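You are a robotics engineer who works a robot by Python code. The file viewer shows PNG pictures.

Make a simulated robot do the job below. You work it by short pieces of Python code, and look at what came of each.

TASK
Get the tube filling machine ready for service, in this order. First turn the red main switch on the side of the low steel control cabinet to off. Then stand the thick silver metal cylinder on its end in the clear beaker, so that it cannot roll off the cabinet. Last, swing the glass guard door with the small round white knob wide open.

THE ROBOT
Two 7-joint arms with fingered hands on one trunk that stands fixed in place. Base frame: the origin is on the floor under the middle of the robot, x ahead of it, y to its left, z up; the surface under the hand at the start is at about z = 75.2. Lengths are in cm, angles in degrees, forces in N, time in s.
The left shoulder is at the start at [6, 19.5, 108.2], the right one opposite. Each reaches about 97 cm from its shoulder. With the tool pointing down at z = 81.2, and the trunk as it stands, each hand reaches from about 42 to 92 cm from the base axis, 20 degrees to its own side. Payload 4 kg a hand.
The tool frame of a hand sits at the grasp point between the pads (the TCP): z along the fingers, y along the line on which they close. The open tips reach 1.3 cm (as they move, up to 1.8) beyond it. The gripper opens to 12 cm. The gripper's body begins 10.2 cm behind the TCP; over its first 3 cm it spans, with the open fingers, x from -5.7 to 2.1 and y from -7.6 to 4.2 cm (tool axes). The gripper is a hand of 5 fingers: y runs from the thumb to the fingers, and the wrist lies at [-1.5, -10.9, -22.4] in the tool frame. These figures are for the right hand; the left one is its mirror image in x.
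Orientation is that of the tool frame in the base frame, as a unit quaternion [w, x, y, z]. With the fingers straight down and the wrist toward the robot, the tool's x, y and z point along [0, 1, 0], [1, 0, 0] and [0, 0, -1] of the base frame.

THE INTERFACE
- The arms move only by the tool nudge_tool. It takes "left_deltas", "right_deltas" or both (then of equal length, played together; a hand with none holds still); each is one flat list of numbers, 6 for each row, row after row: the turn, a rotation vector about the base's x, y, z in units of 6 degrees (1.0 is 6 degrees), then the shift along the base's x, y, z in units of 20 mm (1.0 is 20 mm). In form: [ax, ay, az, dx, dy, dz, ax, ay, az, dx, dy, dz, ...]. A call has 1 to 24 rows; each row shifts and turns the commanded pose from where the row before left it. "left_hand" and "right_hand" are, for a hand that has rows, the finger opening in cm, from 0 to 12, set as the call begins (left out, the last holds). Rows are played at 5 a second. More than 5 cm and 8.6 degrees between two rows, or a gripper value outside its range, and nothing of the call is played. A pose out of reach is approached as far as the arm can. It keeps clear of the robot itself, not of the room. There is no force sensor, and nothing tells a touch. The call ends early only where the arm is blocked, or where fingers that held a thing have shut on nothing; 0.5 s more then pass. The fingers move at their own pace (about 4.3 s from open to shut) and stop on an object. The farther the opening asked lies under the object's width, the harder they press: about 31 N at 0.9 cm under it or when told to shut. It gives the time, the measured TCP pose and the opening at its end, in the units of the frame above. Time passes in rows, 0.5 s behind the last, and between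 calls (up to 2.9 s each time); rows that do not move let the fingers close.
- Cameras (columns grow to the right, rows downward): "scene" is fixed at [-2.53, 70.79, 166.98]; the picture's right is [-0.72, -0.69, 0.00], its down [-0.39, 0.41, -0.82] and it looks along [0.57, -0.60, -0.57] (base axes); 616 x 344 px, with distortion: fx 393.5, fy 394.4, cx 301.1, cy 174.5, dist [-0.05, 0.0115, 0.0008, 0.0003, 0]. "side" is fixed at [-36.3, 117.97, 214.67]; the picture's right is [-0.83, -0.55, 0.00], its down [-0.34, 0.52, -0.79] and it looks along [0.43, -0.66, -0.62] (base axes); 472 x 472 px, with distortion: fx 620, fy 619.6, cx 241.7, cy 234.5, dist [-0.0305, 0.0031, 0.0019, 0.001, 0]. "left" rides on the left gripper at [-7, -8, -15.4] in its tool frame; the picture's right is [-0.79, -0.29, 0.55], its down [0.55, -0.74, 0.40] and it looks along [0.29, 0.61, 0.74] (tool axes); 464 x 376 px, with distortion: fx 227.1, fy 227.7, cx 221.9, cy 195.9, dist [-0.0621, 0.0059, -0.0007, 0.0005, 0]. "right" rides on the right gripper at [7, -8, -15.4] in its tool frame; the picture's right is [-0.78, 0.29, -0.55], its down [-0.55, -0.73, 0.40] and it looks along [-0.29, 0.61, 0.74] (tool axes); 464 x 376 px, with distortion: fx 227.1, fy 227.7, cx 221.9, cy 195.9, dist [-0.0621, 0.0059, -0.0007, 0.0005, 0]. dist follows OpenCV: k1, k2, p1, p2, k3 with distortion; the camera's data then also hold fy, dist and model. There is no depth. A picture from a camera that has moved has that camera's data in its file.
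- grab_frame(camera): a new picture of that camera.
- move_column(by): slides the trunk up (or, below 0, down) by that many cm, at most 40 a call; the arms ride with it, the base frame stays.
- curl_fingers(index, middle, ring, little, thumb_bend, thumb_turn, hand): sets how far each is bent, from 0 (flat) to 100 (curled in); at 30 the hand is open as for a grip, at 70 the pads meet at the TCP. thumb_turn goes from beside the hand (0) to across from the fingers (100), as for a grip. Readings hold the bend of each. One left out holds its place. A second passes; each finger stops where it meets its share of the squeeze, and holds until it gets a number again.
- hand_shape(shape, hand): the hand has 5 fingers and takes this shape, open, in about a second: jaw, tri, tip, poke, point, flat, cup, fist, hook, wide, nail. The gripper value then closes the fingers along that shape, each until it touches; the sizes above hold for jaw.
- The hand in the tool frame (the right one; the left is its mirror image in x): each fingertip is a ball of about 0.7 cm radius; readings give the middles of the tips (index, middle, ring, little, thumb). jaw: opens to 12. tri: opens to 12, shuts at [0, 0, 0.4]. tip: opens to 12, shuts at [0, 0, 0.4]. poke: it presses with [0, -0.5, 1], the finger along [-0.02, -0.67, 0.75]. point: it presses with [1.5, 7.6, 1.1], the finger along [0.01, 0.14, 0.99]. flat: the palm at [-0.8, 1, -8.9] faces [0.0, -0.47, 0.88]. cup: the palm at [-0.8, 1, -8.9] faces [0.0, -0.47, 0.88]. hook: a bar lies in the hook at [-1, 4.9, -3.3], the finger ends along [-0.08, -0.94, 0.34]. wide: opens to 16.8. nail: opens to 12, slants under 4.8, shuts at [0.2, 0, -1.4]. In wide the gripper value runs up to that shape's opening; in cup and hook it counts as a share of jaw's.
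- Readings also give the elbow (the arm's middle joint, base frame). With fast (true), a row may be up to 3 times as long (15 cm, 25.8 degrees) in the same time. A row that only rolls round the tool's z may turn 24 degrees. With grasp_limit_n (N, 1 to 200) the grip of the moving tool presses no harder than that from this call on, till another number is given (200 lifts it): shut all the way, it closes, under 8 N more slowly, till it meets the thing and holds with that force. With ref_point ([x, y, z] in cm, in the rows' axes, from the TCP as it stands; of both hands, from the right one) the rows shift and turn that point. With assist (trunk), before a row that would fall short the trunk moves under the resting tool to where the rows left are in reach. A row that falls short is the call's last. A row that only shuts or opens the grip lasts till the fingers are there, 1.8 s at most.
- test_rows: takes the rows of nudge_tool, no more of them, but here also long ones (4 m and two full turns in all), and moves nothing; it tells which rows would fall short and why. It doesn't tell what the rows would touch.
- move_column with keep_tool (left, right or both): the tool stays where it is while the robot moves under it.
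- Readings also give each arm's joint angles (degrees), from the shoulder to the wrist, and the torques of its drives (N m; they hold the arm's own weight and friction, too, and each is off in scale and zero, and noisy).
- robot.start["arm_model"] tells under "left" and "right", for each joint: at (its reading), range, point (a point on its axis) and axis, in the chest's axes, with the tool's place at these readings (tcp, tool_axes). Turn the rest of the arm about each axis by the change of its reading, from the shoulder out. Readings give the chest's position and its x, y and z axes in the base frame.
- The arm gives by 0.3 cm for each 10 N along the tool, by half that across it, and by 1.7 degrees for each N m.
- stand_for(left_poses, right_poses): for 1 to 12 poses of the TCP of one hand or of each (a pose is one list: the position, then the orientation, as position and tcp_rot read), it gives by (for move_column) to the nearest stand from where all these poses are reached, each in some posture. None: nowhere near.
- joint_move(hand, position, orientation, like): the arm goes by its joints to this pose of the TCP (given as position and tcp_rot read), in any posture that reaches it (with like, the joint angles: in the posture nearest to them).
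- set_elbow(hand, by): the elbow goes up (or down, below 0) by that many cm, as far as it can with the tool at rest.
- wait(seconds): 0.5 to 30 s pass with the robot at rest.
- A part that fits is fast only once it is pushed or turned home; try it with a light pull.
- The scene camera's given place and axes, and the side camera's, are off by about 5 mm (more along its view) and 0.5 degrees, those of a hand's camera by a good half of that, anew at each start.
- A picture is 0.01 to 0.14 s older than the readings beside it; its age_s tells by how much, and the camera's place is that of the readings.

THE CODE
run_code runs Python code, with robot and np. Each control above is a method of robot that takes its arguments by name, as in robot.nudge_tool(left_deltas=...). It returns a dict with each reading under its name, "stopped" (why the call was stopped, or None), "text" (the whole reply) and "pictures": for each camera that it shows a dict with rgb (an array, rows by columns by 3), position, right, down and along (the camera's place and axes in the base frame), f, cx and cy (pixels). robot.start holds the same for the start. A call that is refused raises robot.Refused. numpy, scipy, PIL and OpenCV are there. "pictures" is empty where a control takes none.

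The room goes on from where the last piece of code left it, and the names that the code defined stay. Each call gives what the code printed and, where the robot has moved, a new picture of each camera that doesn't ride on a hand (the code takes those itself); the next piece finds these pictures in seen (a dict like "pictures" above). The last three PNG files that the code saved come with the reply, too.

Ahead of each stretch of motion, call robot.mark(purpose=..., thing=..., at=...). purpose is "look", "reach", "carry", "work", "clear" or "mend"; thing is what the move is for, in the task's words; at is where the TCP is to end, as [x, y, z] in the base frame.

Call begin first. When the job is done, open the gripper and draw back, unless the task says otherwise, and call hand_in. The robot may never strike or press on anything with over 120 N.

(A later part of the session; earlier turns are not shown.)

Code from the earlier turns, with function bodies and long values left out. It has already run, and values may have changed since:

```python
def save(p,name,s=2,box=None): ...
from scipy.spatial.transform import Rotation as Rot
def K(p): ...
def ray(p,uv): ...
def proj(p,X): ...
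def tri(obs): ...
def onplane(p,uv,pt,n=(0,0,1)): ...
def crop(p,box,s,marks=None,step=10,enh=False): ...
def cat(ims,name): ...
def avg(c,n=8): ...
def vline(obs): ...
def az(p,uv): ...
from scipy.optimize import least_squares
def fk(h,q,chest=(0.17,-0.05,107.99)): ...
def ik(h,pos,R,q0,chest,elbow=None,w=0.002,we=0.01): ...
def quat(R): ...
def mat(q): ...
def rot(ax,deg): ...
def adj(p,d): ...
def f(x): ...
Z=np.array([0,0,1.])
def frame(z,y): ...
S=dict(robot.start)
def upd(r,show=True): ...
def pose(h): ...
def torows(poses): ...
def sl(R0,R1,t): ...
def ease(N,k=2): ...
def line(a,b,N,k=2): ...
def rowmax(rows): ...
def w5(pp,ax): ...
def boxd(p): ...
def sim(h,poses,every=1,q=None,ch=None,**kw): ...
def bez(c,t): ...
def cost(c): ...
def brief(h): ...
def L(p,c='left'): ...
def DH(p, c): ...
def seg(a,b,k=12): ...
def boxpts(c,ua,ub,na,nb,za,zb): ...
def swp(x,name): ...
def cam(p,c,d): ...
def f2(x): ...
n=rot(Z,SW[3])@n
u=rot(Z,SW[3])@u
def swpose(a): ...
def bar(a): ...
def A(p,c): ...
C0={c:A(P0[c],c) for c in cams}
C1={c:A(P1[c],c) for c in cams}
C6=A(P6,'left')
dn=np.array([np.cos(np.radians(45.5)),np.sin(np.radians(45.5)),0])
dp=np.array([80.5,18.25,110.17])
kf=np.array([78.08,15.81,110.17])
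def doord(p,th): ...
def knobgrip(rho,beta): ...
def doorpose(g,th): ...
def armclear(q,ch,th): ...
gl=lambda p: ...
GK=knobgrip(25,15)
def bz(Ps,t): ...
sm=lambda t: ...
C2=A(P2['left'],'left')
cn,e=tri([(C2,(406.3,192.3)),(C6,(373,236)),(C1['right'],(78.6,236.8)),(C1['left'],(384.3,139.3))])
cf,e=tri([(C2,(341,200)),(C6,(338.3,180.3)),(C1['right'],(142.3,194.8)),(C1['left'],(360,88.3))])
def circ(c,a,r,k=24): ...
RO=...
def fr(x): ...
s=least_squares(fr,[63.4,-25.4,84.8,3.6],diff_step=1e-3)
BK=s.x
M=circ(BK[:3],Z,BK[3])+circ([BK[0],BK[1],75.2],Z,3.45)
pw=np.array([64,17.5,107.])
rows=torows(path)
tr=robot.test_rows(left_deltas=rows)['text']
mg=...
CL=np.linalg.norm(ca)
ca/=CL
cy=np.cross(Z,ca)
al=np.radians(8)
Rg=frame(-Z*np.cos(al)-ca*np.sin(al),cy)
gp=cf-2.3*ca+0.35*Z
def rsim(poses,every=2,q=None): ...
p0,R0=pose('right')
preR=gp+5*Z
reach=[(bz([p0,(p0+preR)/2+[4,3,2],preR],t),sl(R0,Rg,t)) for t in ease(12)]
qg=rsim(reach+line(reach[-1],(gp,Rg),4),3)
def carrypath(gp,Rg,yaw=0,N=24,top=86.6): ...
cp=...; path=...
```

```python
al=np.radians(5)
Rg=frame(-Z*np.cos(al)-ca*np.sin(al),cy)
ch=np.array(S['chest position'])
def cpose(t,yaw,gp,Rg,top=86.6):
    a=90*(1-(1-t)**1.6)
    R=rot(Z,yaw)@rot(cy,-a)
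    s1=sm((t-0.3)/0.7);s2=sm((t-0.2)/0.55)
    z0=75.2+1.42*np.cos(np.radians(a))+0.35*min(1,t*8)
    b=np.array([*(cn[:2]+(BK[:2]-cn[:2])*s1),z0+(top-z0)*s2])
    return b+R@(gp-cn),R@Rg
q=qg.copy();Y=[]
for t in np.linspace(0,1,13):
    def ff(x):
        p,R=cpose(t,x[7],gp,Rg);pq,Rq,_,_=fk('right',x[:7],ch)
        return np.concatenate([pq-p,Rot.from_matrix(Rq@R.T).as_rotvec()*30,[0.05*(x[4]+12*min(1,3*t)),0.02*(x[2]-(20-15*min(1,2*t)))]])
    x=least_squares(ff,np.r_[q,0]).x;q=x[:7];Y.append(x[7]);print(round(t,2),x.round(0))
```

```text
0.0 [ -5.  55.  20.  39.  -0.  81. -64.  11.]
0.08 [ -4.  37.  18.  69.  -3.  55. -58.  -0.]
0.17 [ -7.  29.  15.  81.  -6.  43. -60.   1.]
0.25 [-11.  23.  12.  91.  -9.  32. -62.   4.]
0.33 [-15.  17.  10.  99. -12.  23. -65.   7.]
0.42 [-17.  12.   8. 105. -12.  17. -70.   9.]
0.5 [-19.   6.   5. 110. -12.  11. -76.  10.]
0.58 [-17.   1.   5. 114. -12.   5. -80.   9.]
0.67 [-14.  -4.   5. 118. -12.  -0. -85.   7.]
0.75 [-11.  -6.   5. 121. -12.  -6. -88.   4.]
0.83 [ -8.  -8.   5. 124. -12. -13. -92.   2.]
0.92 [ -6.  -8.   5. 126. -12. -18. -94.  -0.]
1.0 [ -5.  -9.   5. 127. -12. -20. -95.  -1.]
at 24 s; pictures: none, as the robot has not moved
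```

```python
Y[0]=Y[1]=0;Y[-1]=0;Y[-2]=0.3
yawf=lambda t:np.interp(t,np.linspace(0,1,13),Y)
p0,R0=pose('right');preR=gp+4*Z
reach=[(bz([p0,(p0+preR)/2+[3,3,2],preR],t),sl(R0,Rg,t)) for t in ease(12)]
carry=[cpose(t,yawf(t),gp,Rg) for t in np.linspace(0,1,13)]
allp=reach[::3]+carry+[(carry[-1][0]-11.2*Z,carry[-1][1])]
rsim(reach+[cpose(t,yawf(t),gp,Rg) for t in ease(24)]+line(allp[-2],allp[-1],4),4)
tr=robot.test_rows(right_deltas=torows(allp))['text'];print(tr)
if 'every row' in tr:
    robot.mark(purpose='reach',thing='thick silver metal cylinder',at=[float(v) for v in gp])
    upd(robot.hand_shape(shape='tri',hand='right'),False)
    upd(robot.nudge_tool(right_deltas=torows(reach),right_hand=5.0),False);brief('right');print(preR)
    P8=avg('right',3);C8=A(P8,'right');PR8=pose('right');T8=np.array(S['right_fingertips'])
    crop(C8,(0,60,340,376),4,proj(C8,circ(cn,ca,1.42)+circ(cf,ca,1.42)+[PR8[0]+PR8[1]@t for t in T8]),step=20).save('a.png')
```

```text
0 [ 57.9 -16.7 102.9] [-34.   8.  -6.  82. -34.  67.  29.] 0.0 el [ 13. -27. 114.] wr [ 47. -18. 125.] w5 [ 45. -13. 123.] left 29.0
4 [ 62.9 -13.1  97.2] [-25.  17.  -2.  76. -18.  59.   2.] 0.0 el [ 19. -25. 113.] wr [ 54. -19. 120.] w5 [ 51. -13. 120.] left 26.0
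8 [67.8 -9.9 88.4] [-10.  32.  11.  62.  -3.  63. -33.] 0.0 el [ 27. -25. 108.] wr [ 63. -20. 111.] w5 [ 61. -14. 113.] left 25.0
12 [70.3 -8.8 81. ] [ -4.  47.  19.  48.  -1.  74. -54.] 0.0 el [ 34. -24. 101.] wr [ 70. -20. 103.] w5 [ 68. -15. 107.] left 26.0
16 [70.  -8.7 79.7] [ -5.  36.  16.  69.  -2.  54. -59.] 0.0 el [ 30. -26. 106.] wr [ 65. -18. 102.] w5 [ 63. -13. 105.] left 24.0
20 [68.3 -7.4 84.2] [-12.  21.  12.  93. -10.  30. -63.] 0.0 el [ 22. -26. 111.] wr [ 56. -15. 104.] w5 [ 53. -10. 106.] left 18.0
24 [66.1 -8.6 90.5] [-14.   9.  11. 108. -16.  13. -69.] 0.0 el [ 15. -28. 113.] wr [ 48. -16. 106.] w5 [ 45. -11. 106.] left 15.0
28 [ 64.5 -15.3  96.4] [-12.  -2.   8. 117. -13.   2. -82.] 0.0 el [  8. -31. 114.] wr [ 43. -22. 106.] w5 [ 40. -16. 107.] left 19.0
32 [ 63.5 -22.3  98. ] [ -8.  -8.   6. 124. -13. -12. -90.] 0.0 el [  5. -31. 113.] wr [ 40. -26. 104.] w5 [ 38. -20. 104.] left 24.0
36 [ 63.1 -25.4  98. ] [ -7.  -9.   2. 128. -16. -20. -92.] 0.0 el [  4. -32. 113.] wr [ 39. -28. 101.] w5 [ 37. -22. 102.] left 27.0
40 [ 63.1 -25.4  92.4] [ -6.  -5.   0. 133. -17. -30. -93.] 0.0 el [  7. -31. 113.] wr [ 39. -28.  96.] w5 [ 37. -22.  96.] left 27.0
42 [ 63.1 -25.4  86.8] [ -4.   1.  -2. 137. -19. -40. -94.] 0.0 el [ 11. -31. 113.] wr [ 39. -28.  90.] w5 [ 37. -22.  91.] left 28.0
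every row is in reach
right fingertips at the last pose, as now bent (base frame): [[65.7, -19.2, 86.2], [65.8, -19.3, 87.9], [65.5, -19.1, 89.6], [64.0, -18.4, 91.2], [60.9, -31.8, 86.8]]
t 28.7 stopped None pos [70.21, -8.65, 81.12] rot [-0.043, 0.171, 0.984, 0.009] w 4.98 q [-4.4, 46.0, 18.1, 48.7, 0.7, 74.1, -54.5] el [33.88, -24.11, 101.92] chest [0.2, 0.04, 80.1]
  tips [[0.87, 3.21, 0.53], [-0.85, 3.18, 0.5], [-2.4, -0.96, -6.56], [-3.61, -1.18, -7.31], [0.0, -3.34, 0.42]] bend [53.0, 53.0, 95.0, 96.0, 54.0, 100.0] tq [-8.56, -21.93, 4.17, -8.11, -0.03, -0.45, -0.03]
[70.32 -8.84 80.97]
at 29 s; pictures: scene, side, a.png
```

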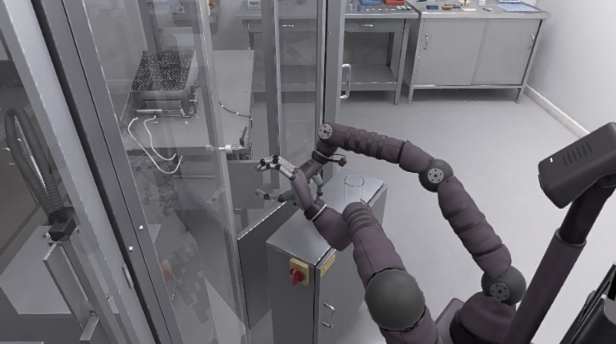

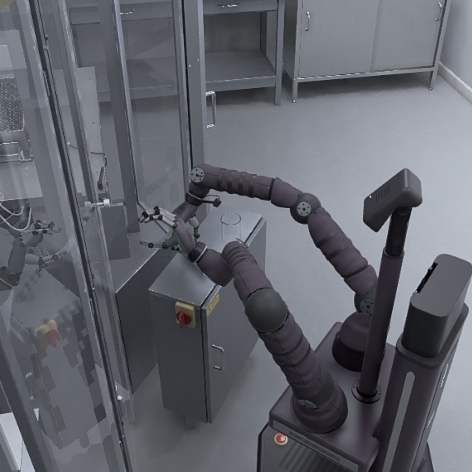

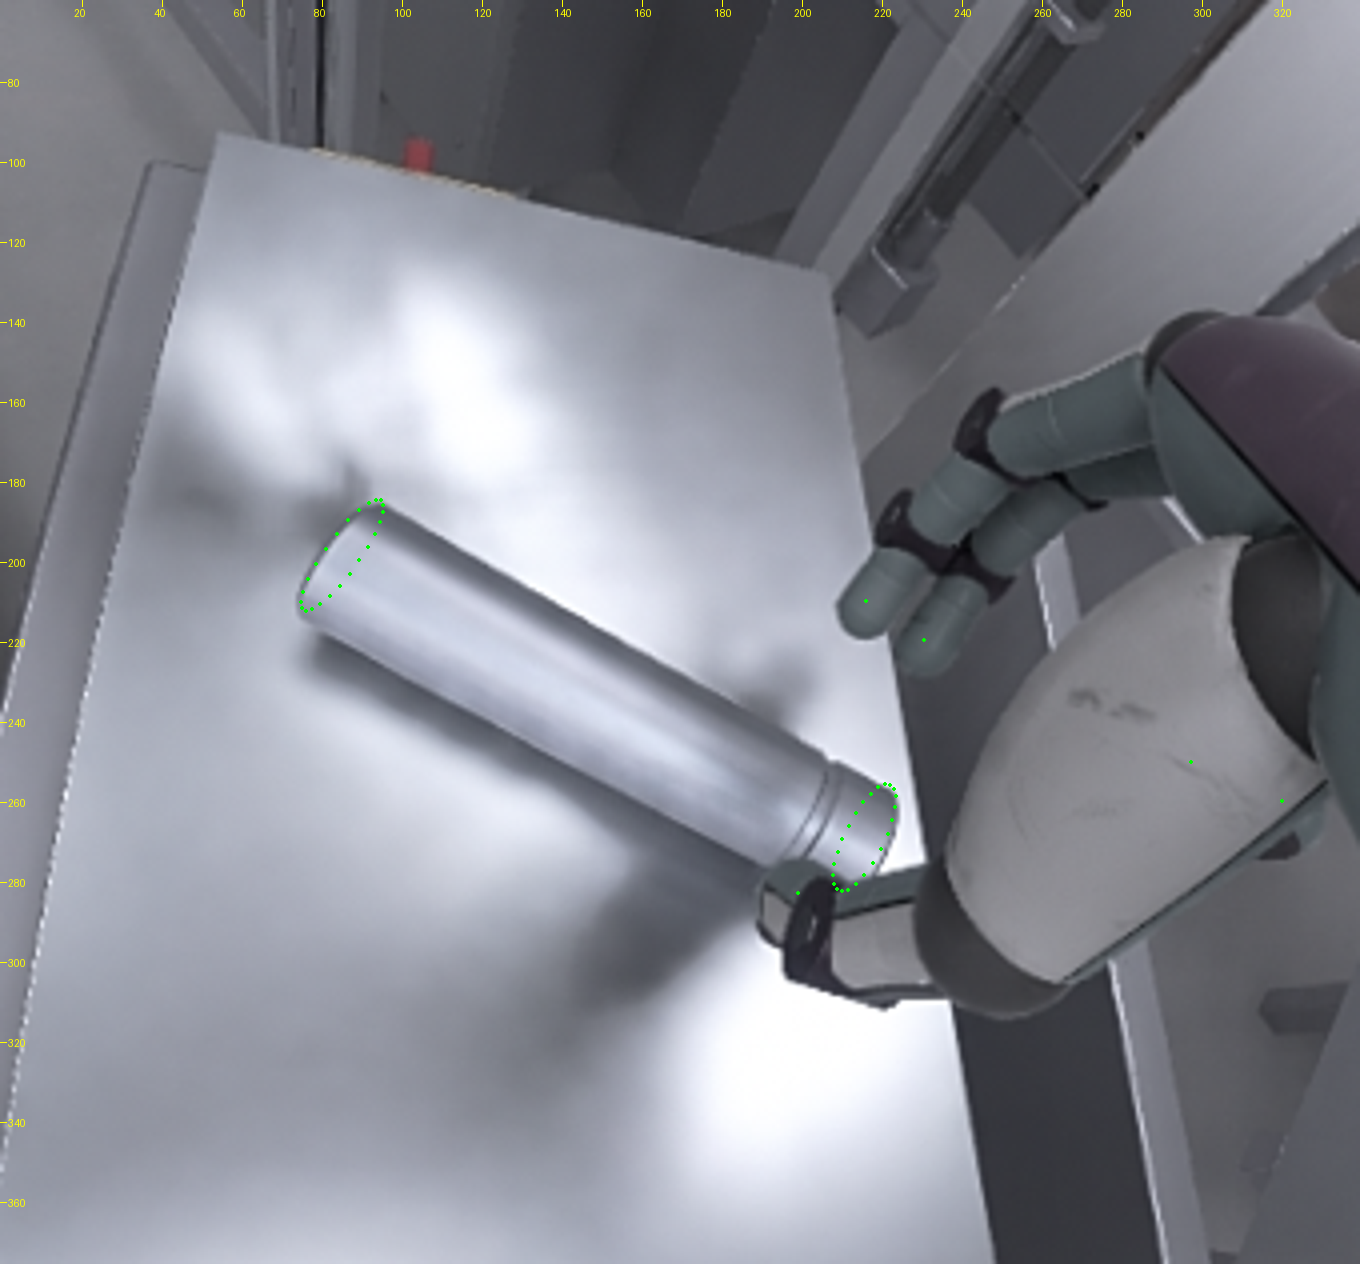

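```python
robot.mark(purpose='reach',thing='thick silver metal cylinder',at=[float(v) for v in gp])
upd(robot.nudge_tool(right_deltas=torows(line(pose('right'),(gp-0.07*Z,Rg),4,1)),right_hand=4.3),False);brief('right');print(gp)
if S['stopped'] is None and np.linalg.norm(pose('right')[0]-gp)<0.45:
    upd(robot.nudge_tool(right_deltas=[0.]*18,right_hand=0,grasp_limit_n=200),False);brief('right')
P9=avg('right',3);C9=A(P9,'right');PR9=pose('right')
crop(C9,(40,100,340,330),4,proj(C9,circ(cn,ca,1.42)+circ(cf,ca,1.42)),step=20).save('a.png')
```

```text
t 30.0 stopped None pos [70.47, -8.92, 76.73] rot [-0.044, 0.171, 0.984, 0.009] w 4.07 q [-2.4, 46.6, 17.4, 54.2, 1.6, 68.7, -57.2] el [34.19, -24.79, 101.18] chest [0.21, 0.04, 80.1]
  tips [[0.93, 2.94, 0.49], [-0.78, 2.71, 0.51], [-2.41, -0.96, -6.58], [-3.61, -1.18, -7.31], [-0.06, -2.91, 0.46]] bend [55.0, 56.0, 95.0, 96.0, 56.0, 100.0] tq [-8.19, -22.22, 4.69, -8.13, -0.02, -0.45, -0.07]
[70.32 -8.84 76.97]
t 32.1 stopped None pos [70.45, -8.93, 76.69] rot [-0.043, 0.171, 0.984, 0.009] w 1.98 q [-2.4, 46.5, 17.4, 54.3, 1.7, 68.6, -57.3] el [34.19, -24.79, 101.18] chest [0.21, 0.04, 80.09]
  tips [[0.82, 1.79, 0.47], [-0.91, 1.85, 0.3], [-2.38, -0.85, -7.55], [-3.77, -0.83, -8.35], [-0.05, -1.97, 0.29]] bend [63.0, 63.0, 100.0, 100.0, 62.0, 100.0] tq [-9.06, -22.77, 5.23, -8.64, -0.08, -0.49, -0.05]
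at 32 s; pictures: scene, side, a.png
```

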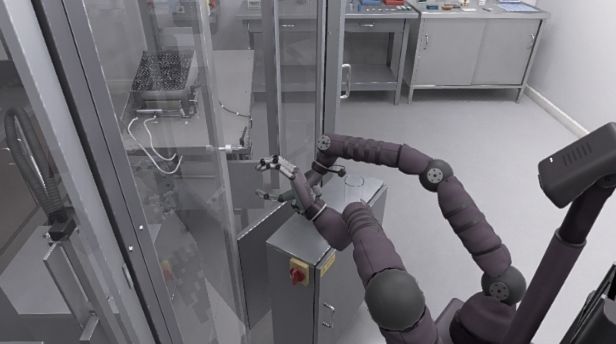

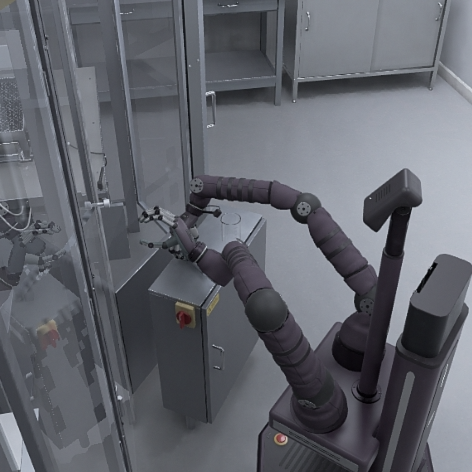

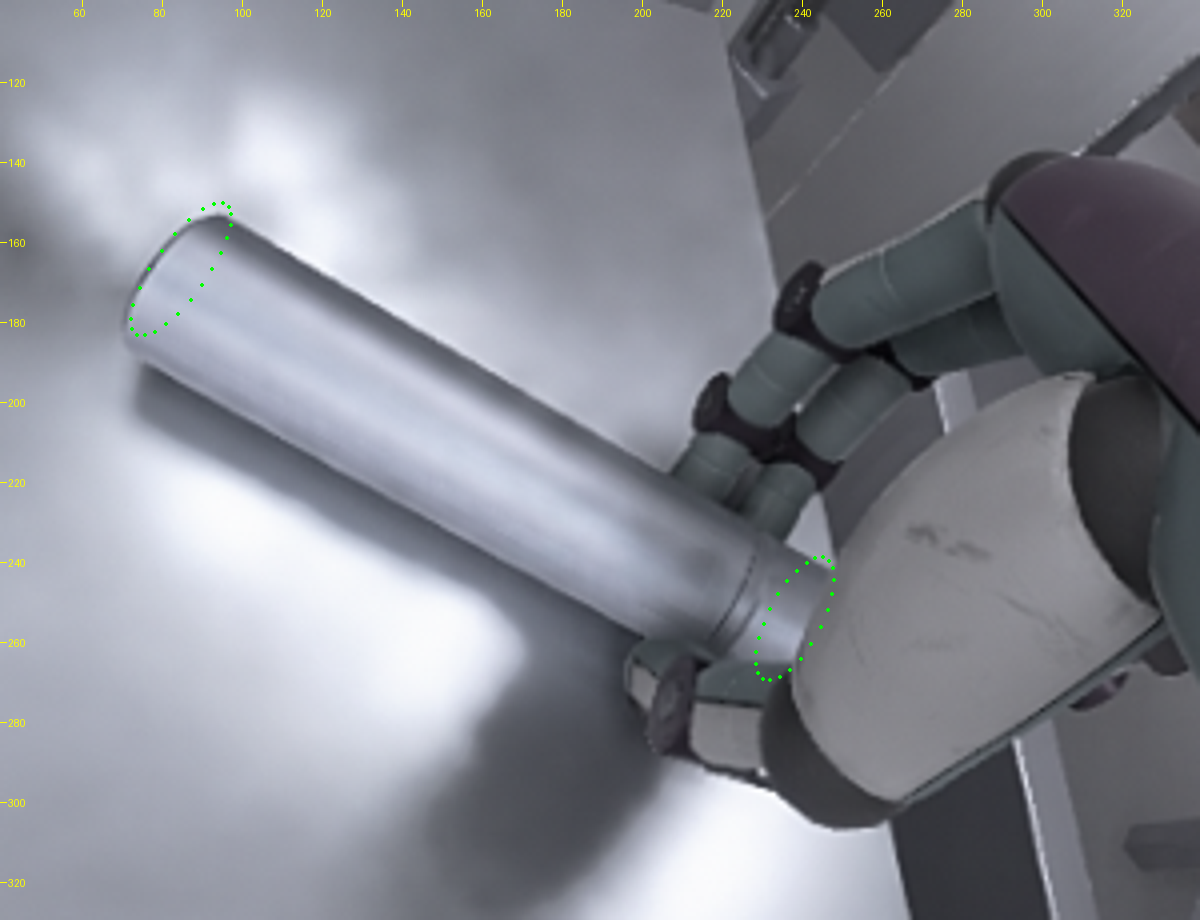

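```python
gpa=pose('right')[0]
carry=[cpose(t,yawf(t),gpa,Rg,86.9) for t in ease(24)]
rows=torows(carry);print(rowmax(rows))
tr=robot.test_rows(right_deltas=rows)['text'];print(tr)
if 'every row' in tr:
    robot.mark(purpose='carry',thing='thick silver metal cylinder',at=[float(v) for v in carry[-1][0]-11.45*Z])
    upd(robot.nudge_tool(right_deltas=rows),False);brief('right');print(carry[-1][0])
    P10={c:avg(c,3) for c in['right','scene','side']};C10={c:A(P10[c],c) for c in P10};PR10=pose('right')
    mv=lambda X,PR:PR[0]+PR[1]@PR9[1].T@(X-PR9[0])
    b,t=mv(cn,PR10),mv(cf,PR10);print(b,t)
    M=circ(b,t-b,1.42)+circ(t,t-b,1.42)+circ(BK[:3],Z,BK[3])
    crop(C10['right'],(0,60,340,330),4,proj(C10['right'],M),step=20).save('a.png')
    cat([crop(C10['scene'],(320,115,400,215),9,proj(C10['scene'],M)),crop(C10['side'],(195,150,275,250),9,proj(C10['side'],M))],'b.png')
```

```text
(24, np.float64(6.274398252603596), np.float64(2.3589337869384694))
every row is in reach
right fingertips at the last pose, as now bent (base frame): [[64.2, -24.0, 97.7], [64.3, -24.0, 99.4], [56.0, -23.8, 101.6], [55.4, -23.6, 103.0], [62.8, -27.4, 98.5]]
t 37.3 stopped None pos [63.39, -25.5, 98.66] rot [0.666, 0.129, 0.726, -0.115] w 1.92 q [-3.2, -9.0, 6.2, 127.4, -16.7, -19.8, -90.5] el [4.15, -31.28, 113.51] chest [0.14, -0.16, 80.08]
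  tips [[0.9, 1.88, 0.45], [-0.91, 1.85, 0.3], [-2.45, -0.69, -7.89], [-3.89, -0.59, -8.39], [-0.05, -1.92, 0.37]] bend [63.0, 63.0, 100.0, 100.0, 63.0, 100.0] tq [-3.15, -8.52, 4.79, -11.29, -1.11, -1.99, -0.18]
[ 63.32 -25.56  98.46]
[ 63.51 -25.4   87.1 ] [ 63.46 -25.5  100.81]
at 37 s; pictures: scene, side, a.png, b.png
```

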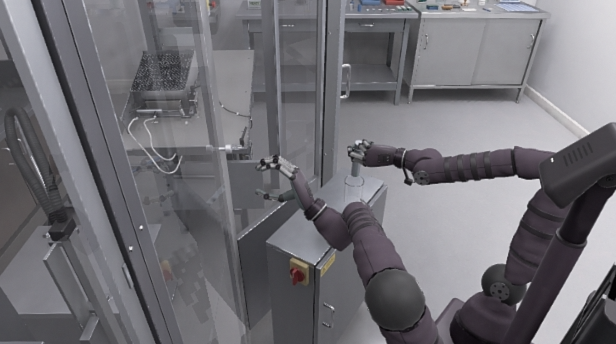

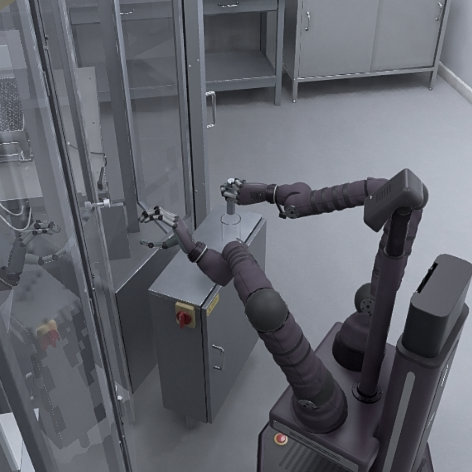

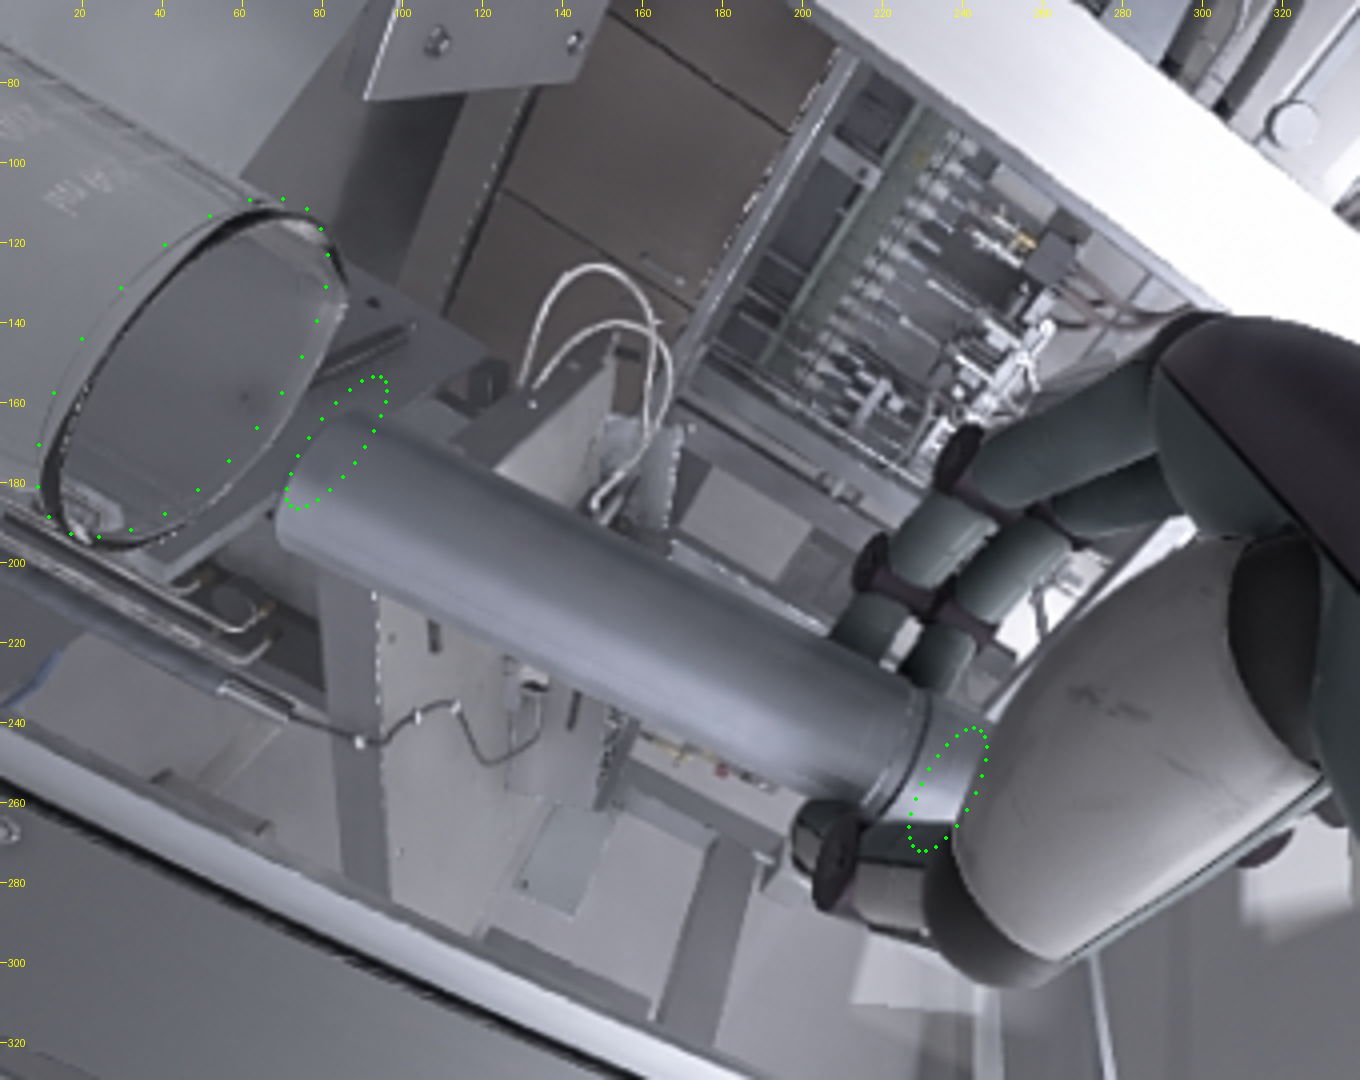

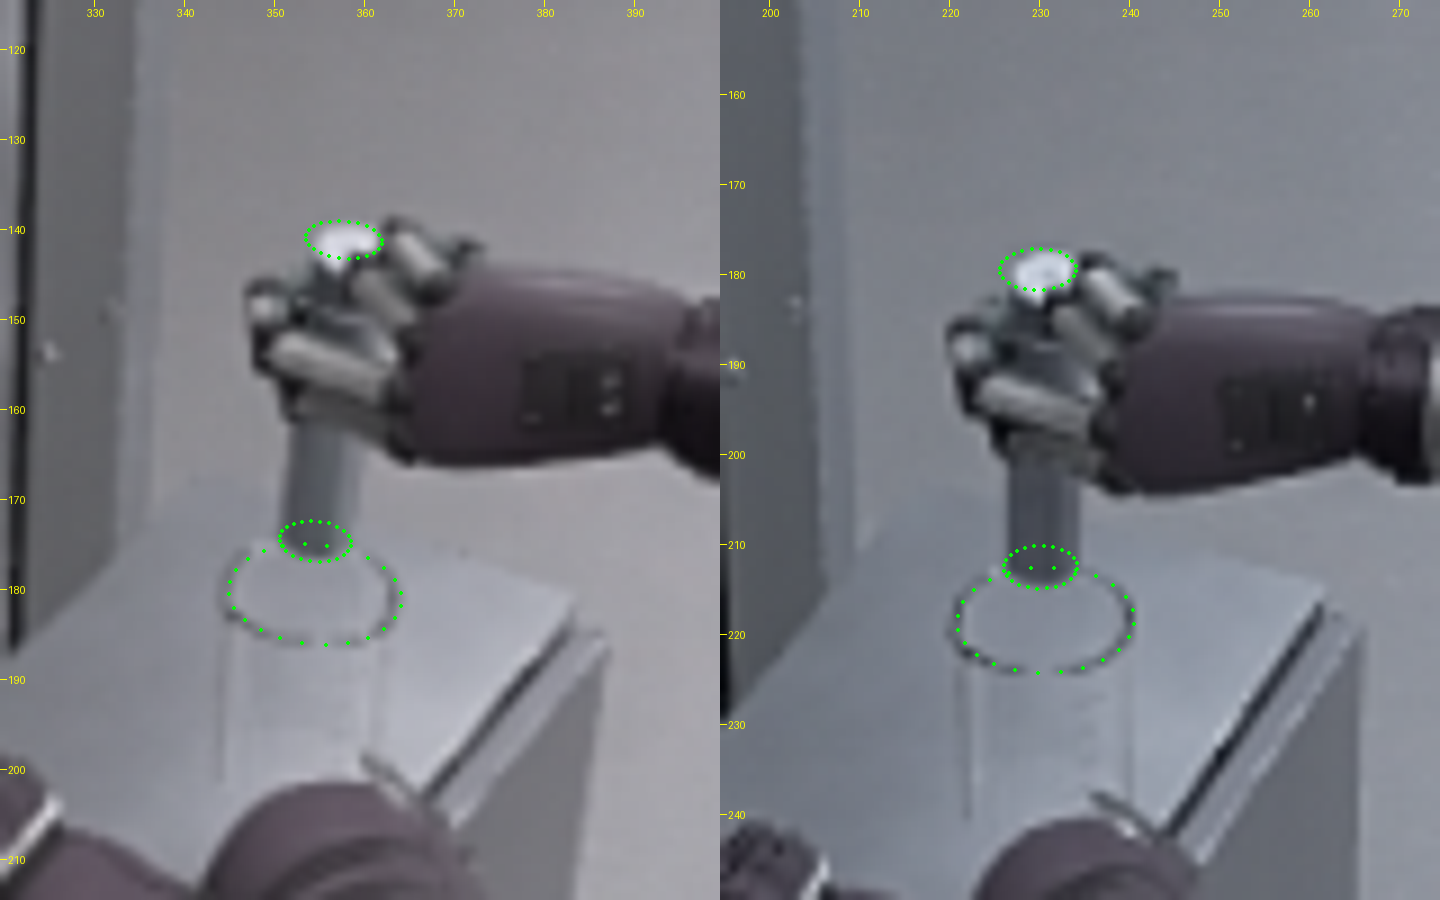

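```python
p0,R0=pose('right')
vd=np.array([0.99,0.14,0]);R1=rot(vd,2.3)@R0
p1=np.array([63.35,-25.55,87.08])
ts_=np.cumsum([0,.7,1.4,1.9,1.9,1.8,1.4,1.0,.7,.45,.3]);ts_/=ts_[-1]
path=[(p0+(p1-p0)*t,sl(R0,R1,min(1,2.5*t))) for t in ts_]
robot.mark(purpose='carry',thing='thick silver metal cylinder',at=[float(v) for v in p1])
upd(robot.nudge_tool(right_deltas=torows(path)),False);brief('right')
P11={c:avg(c,3) for c in['right','scene','side']};C11={c:A(P11[c],c) for c in P11};PR11=pose('right')
M=circ([63.4,-25.5,75.45],Z,1.42)+circ([63.4,-25.5,89.16],Z,1.42)+circ(BK[:3],Z,BK[3])+circ([63.4,-25.5,75.2],Z,3.3)
crop(C11['right'],(20,90,300,320),5,proj(C11['right'],M),step=20,enh=True).save('a.png')
cat([crop(C11['scene'],(320,140,400,220),10,proj(C11['scene'],M)),crop(C11['side'],(195,175,275,255),10,proj(C11['side'],M))],'b.png')
```

```text
t 39.6 stopped None pos [63.15, -25.57, 87.28] rot [0.663, 0.141, 0.728, -0.102] w 1.82 q [-0.8, 0.6, 1.6, 137.3, -19.6, -40.5, -91.0] el [10.24, -31.4, 113.7] chest [0.13, -0.16, 80.1]
  tips [[0.98, 1.65, 0.59], [-0.91, 1.85, 0.3], [-2.45, -0.69, -7.89], [-3.89, -0.59, -8.39], [-0.05, -1.92, 0.37]] bend [63.0, 63.0, 100.0, 100.0, 63.0, 100.0] tq [-2.99, -7.87, 3.22, -6.86, -0.53, -1.0, -0.01]
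at 40 s; pictures: scene, side, a.png, b.png
```

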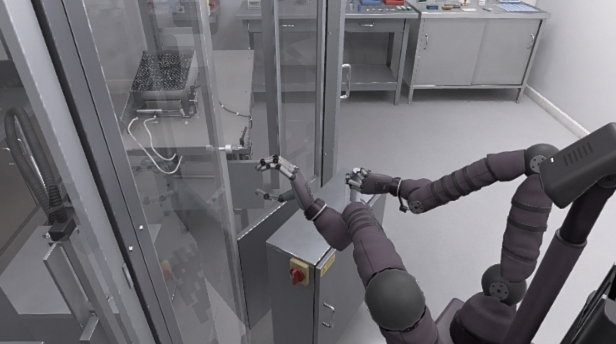

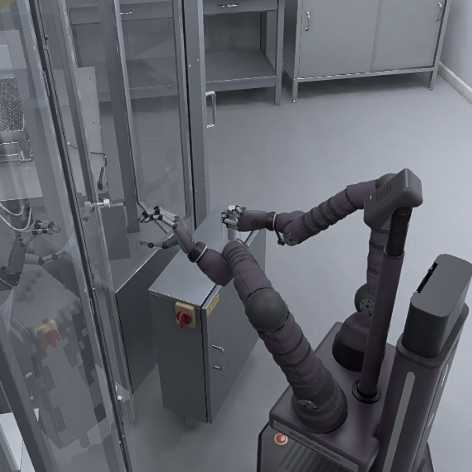

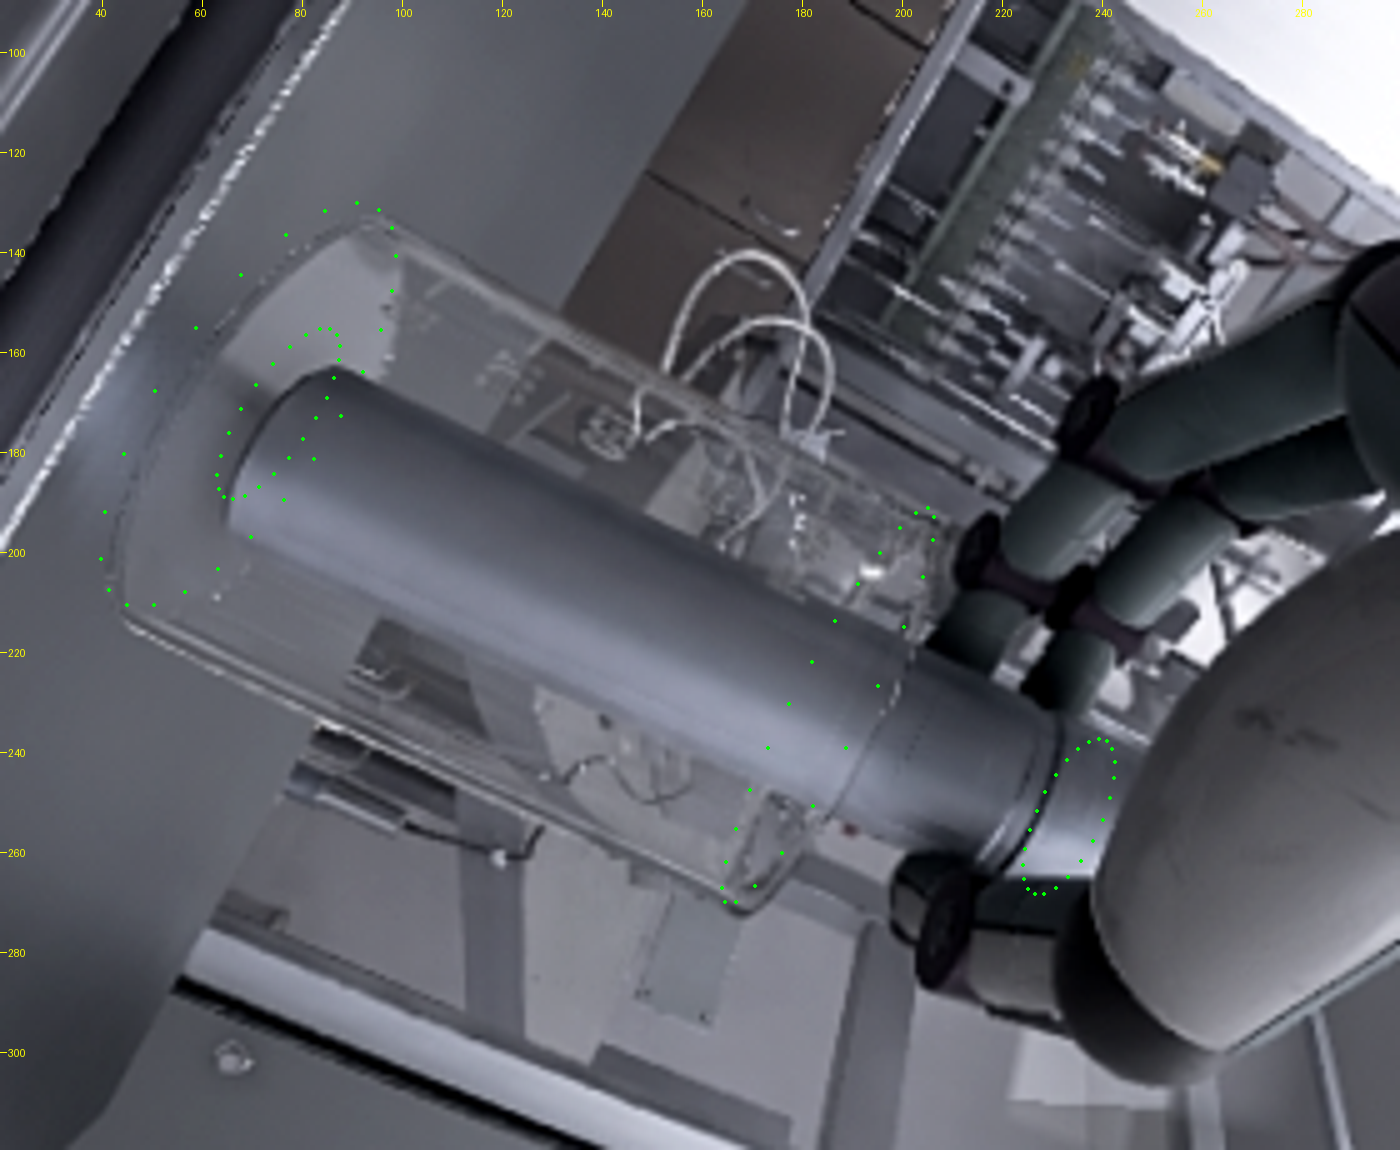

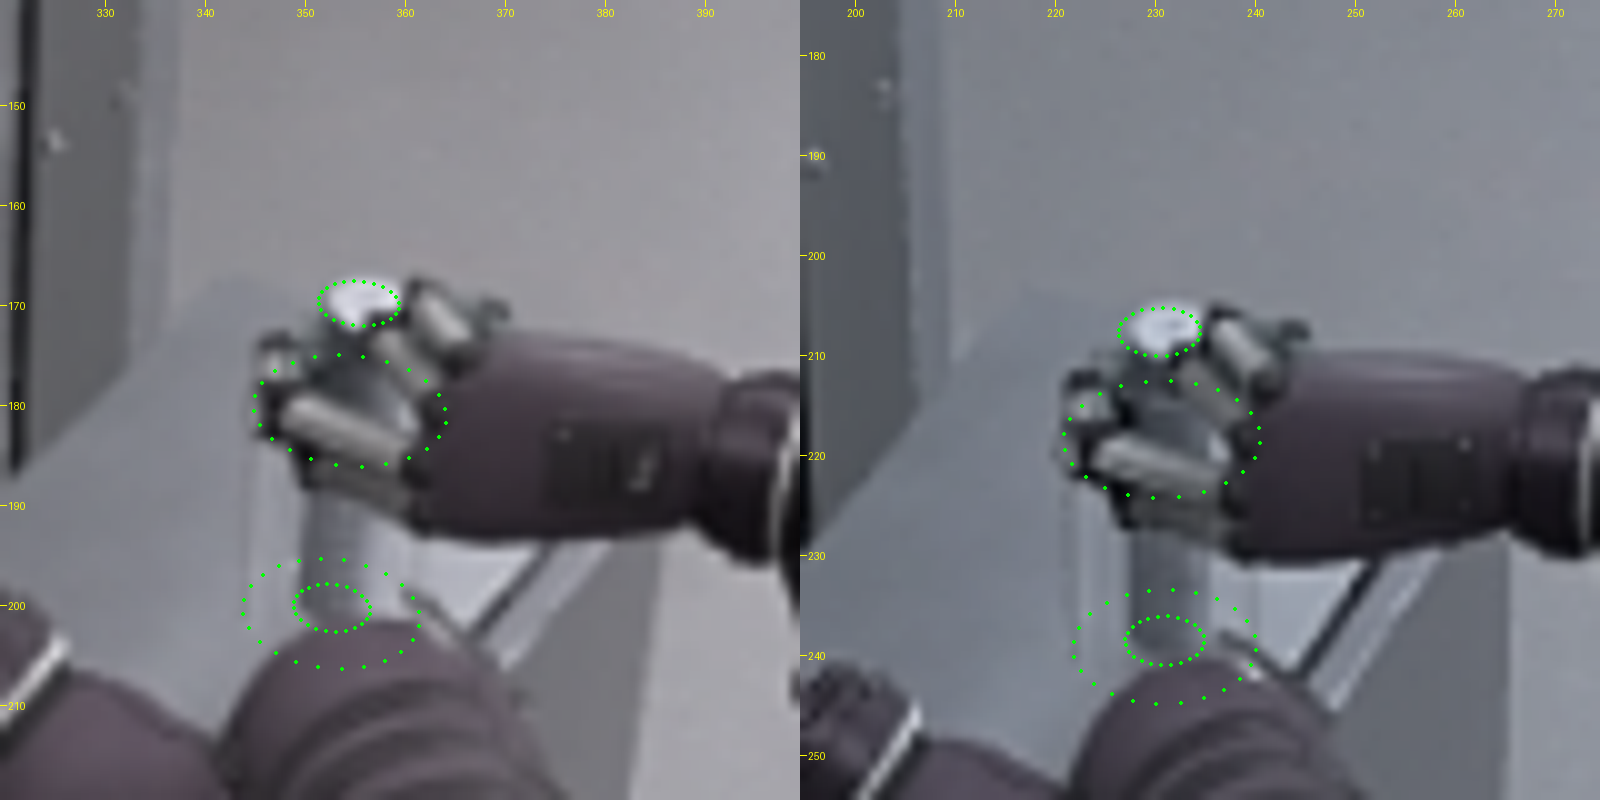

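```python
p0,R0=pose('right');pe=np.array([52,-27,110.])
path=[(p0,R0)]*5+[(bz([p0,p0+[0,0,13],pe],t),R0) for t in ease(13,3)]
rows=torows(path);print(rowmax(rows));rsim(path,3)
tr=robot.test_rows(right_deltas=rows)['text'];print(tr)
if 'every row' in tr:
    robot.mark(purpose='clear',thing='thick silver metal cylinder',at=[float(v) for v in pe])
    upd(robot.nudge_tool(right_deltas=rows,right_hand=5.5),False);brief('right')
    P12={c:avg(c,3) for c in['right','scene','side']};C12={c:A(P12[c],c) for c in P12}
    cat([crop(C12['scene'],(320,140,400,220),10,proj(C12['scene'],M)),crop(C12['side'],(195,175,275,255),10,proj(C12['side'],M))],'b.png')
    crop(C12['right'],(0,90,300,376),4,proj(C12['right'],M),step=20,enh=True).save('a.png')
```

```text
(18, np.float64(0.0), np.float64(2.7461719683952746))
0 [ 63.2 -25.6  87.3] [ -1.   1.   2. 137. -19. -41. -91.] 0.0 el [ 10. -32. 113.] wr [ 39. -28.  91.] w5 [ 37. -22.  91.] left 28.0
3 [ 63.2 -25.6  87.3] [ -1.   1.   2. 137. -19. -41. -91.] 0.0 el [ 10. -32. 113.] wr [ 39. -28.  91.] w5 [ 37. -22.  91.] left 28.0
6 [ 63.1 -25.6  87.9] [ -1.   0.   2. 137. -19. -39. -91.] 0.0 el [ 10. -32. 113.] wr [ 39. -28.  91.] w5 [ 37. -22.  92.] left 28.0
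9 [ 62.5 -25.7  93.6] [ -3.  -7.   4. 134. -18. -29. -89.] 0.0 el [  6. -32. 113.] wr [ 38. -28.  97.] w5 [ 36. -22.  97.] left 27.0
12 [ 59.8 -26.  100.6] [ -4. -16.   6. 131. -19. -17. -85.] 0.0 el [  0. -32. 113.] wr [ 35. -29. 104.] w5 [ 33. -23. 104.] left 27.0
15 [ 55.1 -26.6 107. ] [ -9. -25.   5. 128. -21.  -4. -81.] 0.0 el [ -6. -33. 111.] wr [ 31. -29. 110.] w5 [ 29. -23. 110.] left 29.0
18 [ 52. -27. 110.] [-12. -31.   5. 127. -21.   3. -80.] 0.0 el [ -9. -33. 109.] wr [ 27. -30. 113.] w5 [ 26. -24. 113.] left 30.0
every row is in reach
right fingertips at the last pose, as now bent (base frame): [[53.0, -25.5, 108.8], [53.1, -25.5, 110.7], [44.6, -25.1, 112.9], [44.3, -25.0, 114.4], [51.7, -28.9, 109.7]]
t 44.5 stopped None pos [52.08, -26.86, 109.66] rot [0.661, 0.142, 0.729, -0.103] w 5.49 q [-12.4, -30.7, 4.6, 127.6, -23.4, 2.4, -78.1] el [-8.14, -33.18, 109.5] chest [-0.0, -0.06, 80.19]
  tips [[0.88, 3.49, 0.52], [-0.84, 3.52, 0.48], [-2.41, -1.0, -6.61], [-3.74, -1.18, -7.29], [-0.03, -3.47, 0.41]] bend [51.0, 52.0, 95.0, 96.0, 51.0, 100.0] tq [-0.91, -0.74, 3.79, -10.16, -0.98, -1.32, 0.04]
at 45 s; pictures: scene, side, b.png, a.png
```

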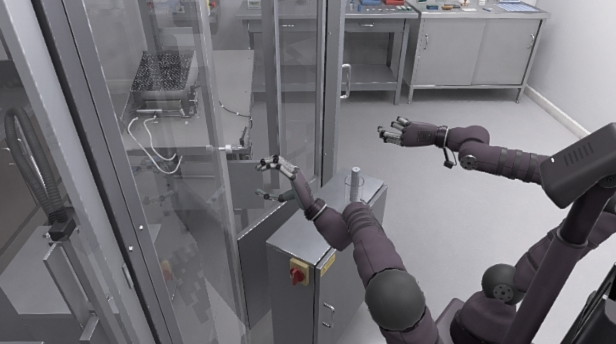

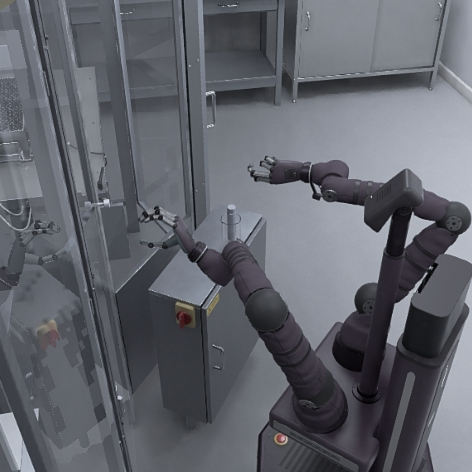

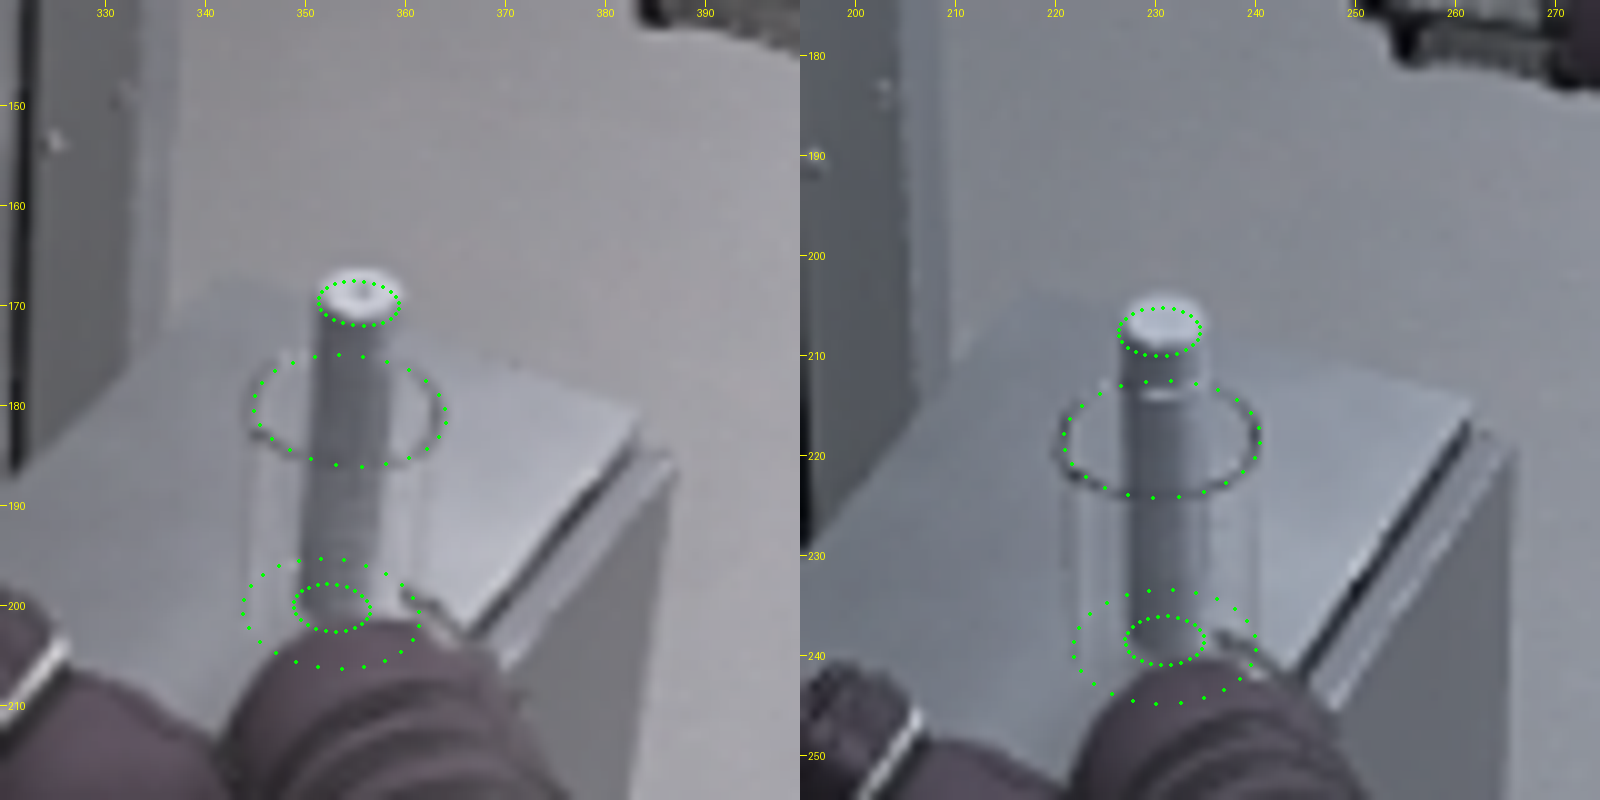

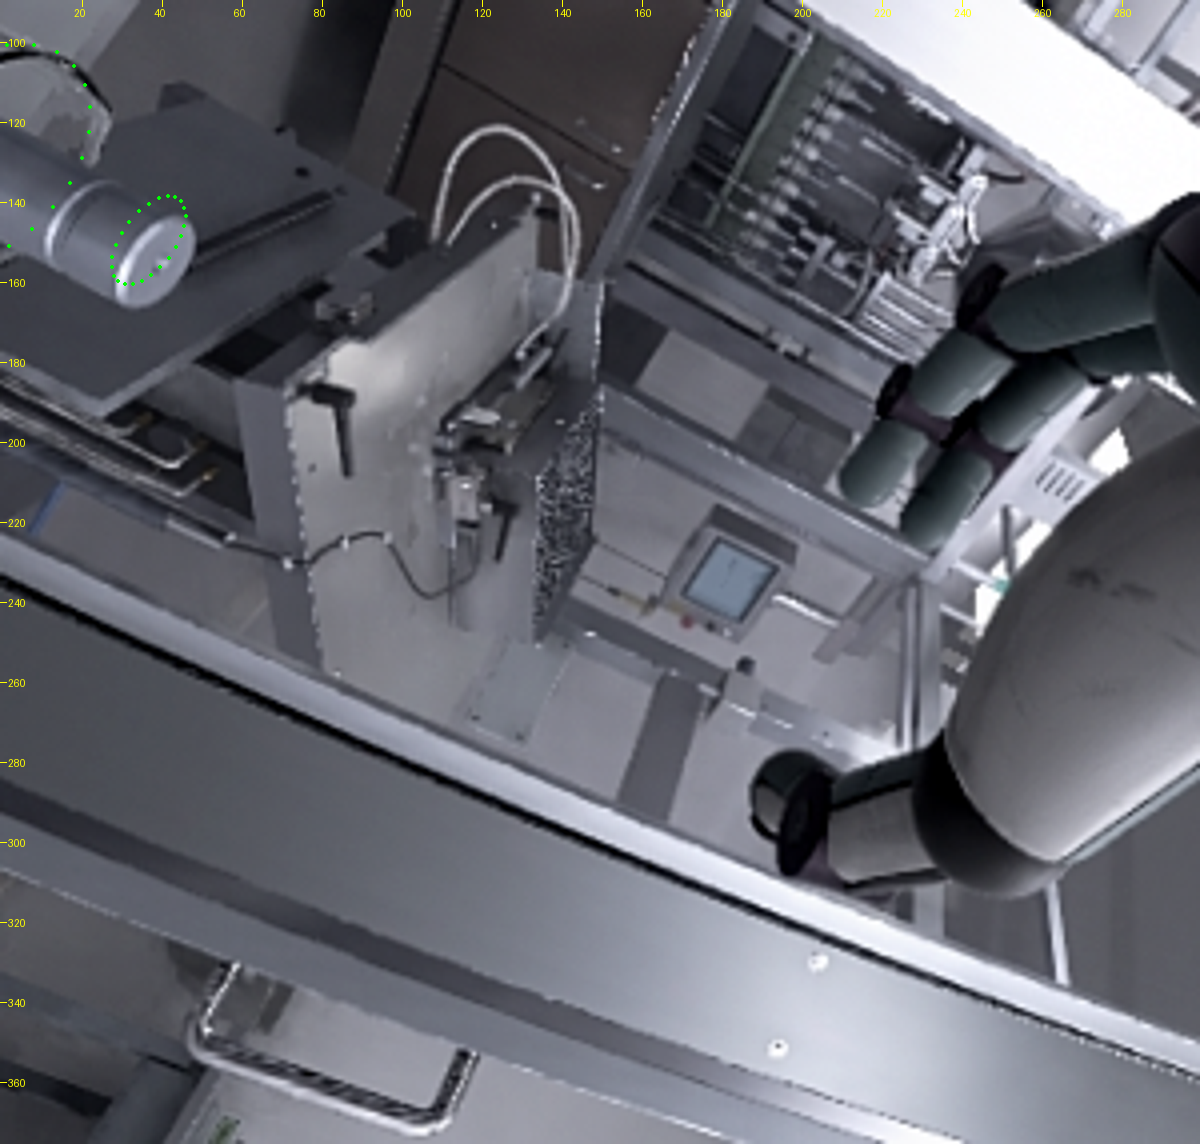

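```python
robot.mark(purpose='reach',thing='small round white knob of the glass guard door',at=[float(v) for v in GK[0]])
upd(robot.move_column(by=-14,keep_tool='left'),False);brief('left');brief('right')
p0,R0=pose('left');preK=GK[0]-3.5*GK[1][:,2]
reach=[(bz([p0,preK-5*GK[1][:,2],preK],t),sl(R0,GK[1],t)) for t in ease(7)]
allp=reach[::7]+[doorpose(GK,th) for th in range(0,91,5)]
print(robot.test_rows(left_deltas=torows(allp))['text'])
q=np.array(S['left_joint angles']);ch=np.array(S['chest position'])
for i,(p,R) in enumerate(allp):
    q,e=ik('left',p,R,q,ch);th=max(0,(i-2)*5)
    if i%3==2:print(th,q.round(0),round(e,2),'el',fk('left',q,ch)[2][3].round(0),armclear(q,ch,th))
P13=avg('left',3);C13=A(P13,'left')
MK=circ(kf,dn,1.2)+circ(kf+1.65*dn,dn,1.2)+circ(dp,dn,.35,8)
c=proj(C13,kf)[0].astype(int);crop(C13,(c[0]-25,c[1]-20,c[0]+25,c[1]+30),16,proj(C13,MK)).save('a.png')
```

```text
t 47.2 stopped None pos [63.98, 17.28, 107.07] rot [0.206, 0.475, 0.525, 0.676] w 5.11 q [12.1, 3.7, 49.8, 100.7, 32.4, -60.0, -98.0] el [11.04, 29.62, 99.71] chest [0.1, -0.01, 66.01]
  tips [[-0.47, 3.09, 0.44], [1.1, 3.19, 0.55], [2.71, 3.23, 0.02], [4.23, 3.44, -1.42], [0.04, -3.38, 0.5]] bend [53.0, 53.0, 53.0, 54.0, 53.0, 100.0] tq [-3.33, -11.99, 5.31, -10.92, -1.57, -0.27, -0.02]
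t 47.2 stopped None pos [52.17, -27.06, 95.72] rot [0.662, 0.141, 0.729, -0.102] w 5.49 q [-12.7, -30.8, 4.4, 127.5, -23.7, 2.5, -78.0] el [-8.71, -33.31, 95.14] chest [0.1, -0.01, 66.01]
  tips [[0.88, 3.49, 0.52], [-0.84, 3.52, 0.48], [-2.41, -1.0, -6.61], [-3.74, -1.18, -7.29], [-0.03, -3.47, 0.41]] bend [51.0, 52.0, 95.0, 96.0, 51.0, 100.0] tq [-0.67, -0.28, 4.07, -10.35, -0.89, -1.35, -0.06]
every row is in reach
left fingertips at the last pose, as now bent (base frame): [[2.1, 17.7, 112.7], [3.5, 18.4, 113.4], [4.5, 19.5, 114.2], [4.8, 21.5, 115.0], [5.0, 19.4, 107.0]]
0 [   1.   29.   47.   68.   22.  -50. -111.] 0.0 el [25. 27. 95.] [32. 27. 40.]
15 [  6.  11.  51.  92.  28. -49. -96.] 0.0 el [15. 29. 99.] [37. 27. 34.]
30 [  4. -11.  48. 110.  28. -40. -72.] 0.0 el [  2.  29. 100.] [46. 28. 25.]
45 [-14. -32.  34. 125.  19. -28. -51.] 0.0 el [-10.  32.  95.] [39. 27. 20.]
60 [-36. -50.  22. 131.  15. -11. -42.] 0.0 el [-15.  41.  85.] [30. 27. 18.]
75 [-51. -67.  18. 128.  16.  11. -38.] 0.0 el [-14.  47.  74.] [20. 27. 19.]
90 [-61. -77.  15. 117.  18.  33. -32.] 0.0 el [-11.  51.  67.] [13. 27. 31.]
at 47 s; pictures: scene, side, a.png
```

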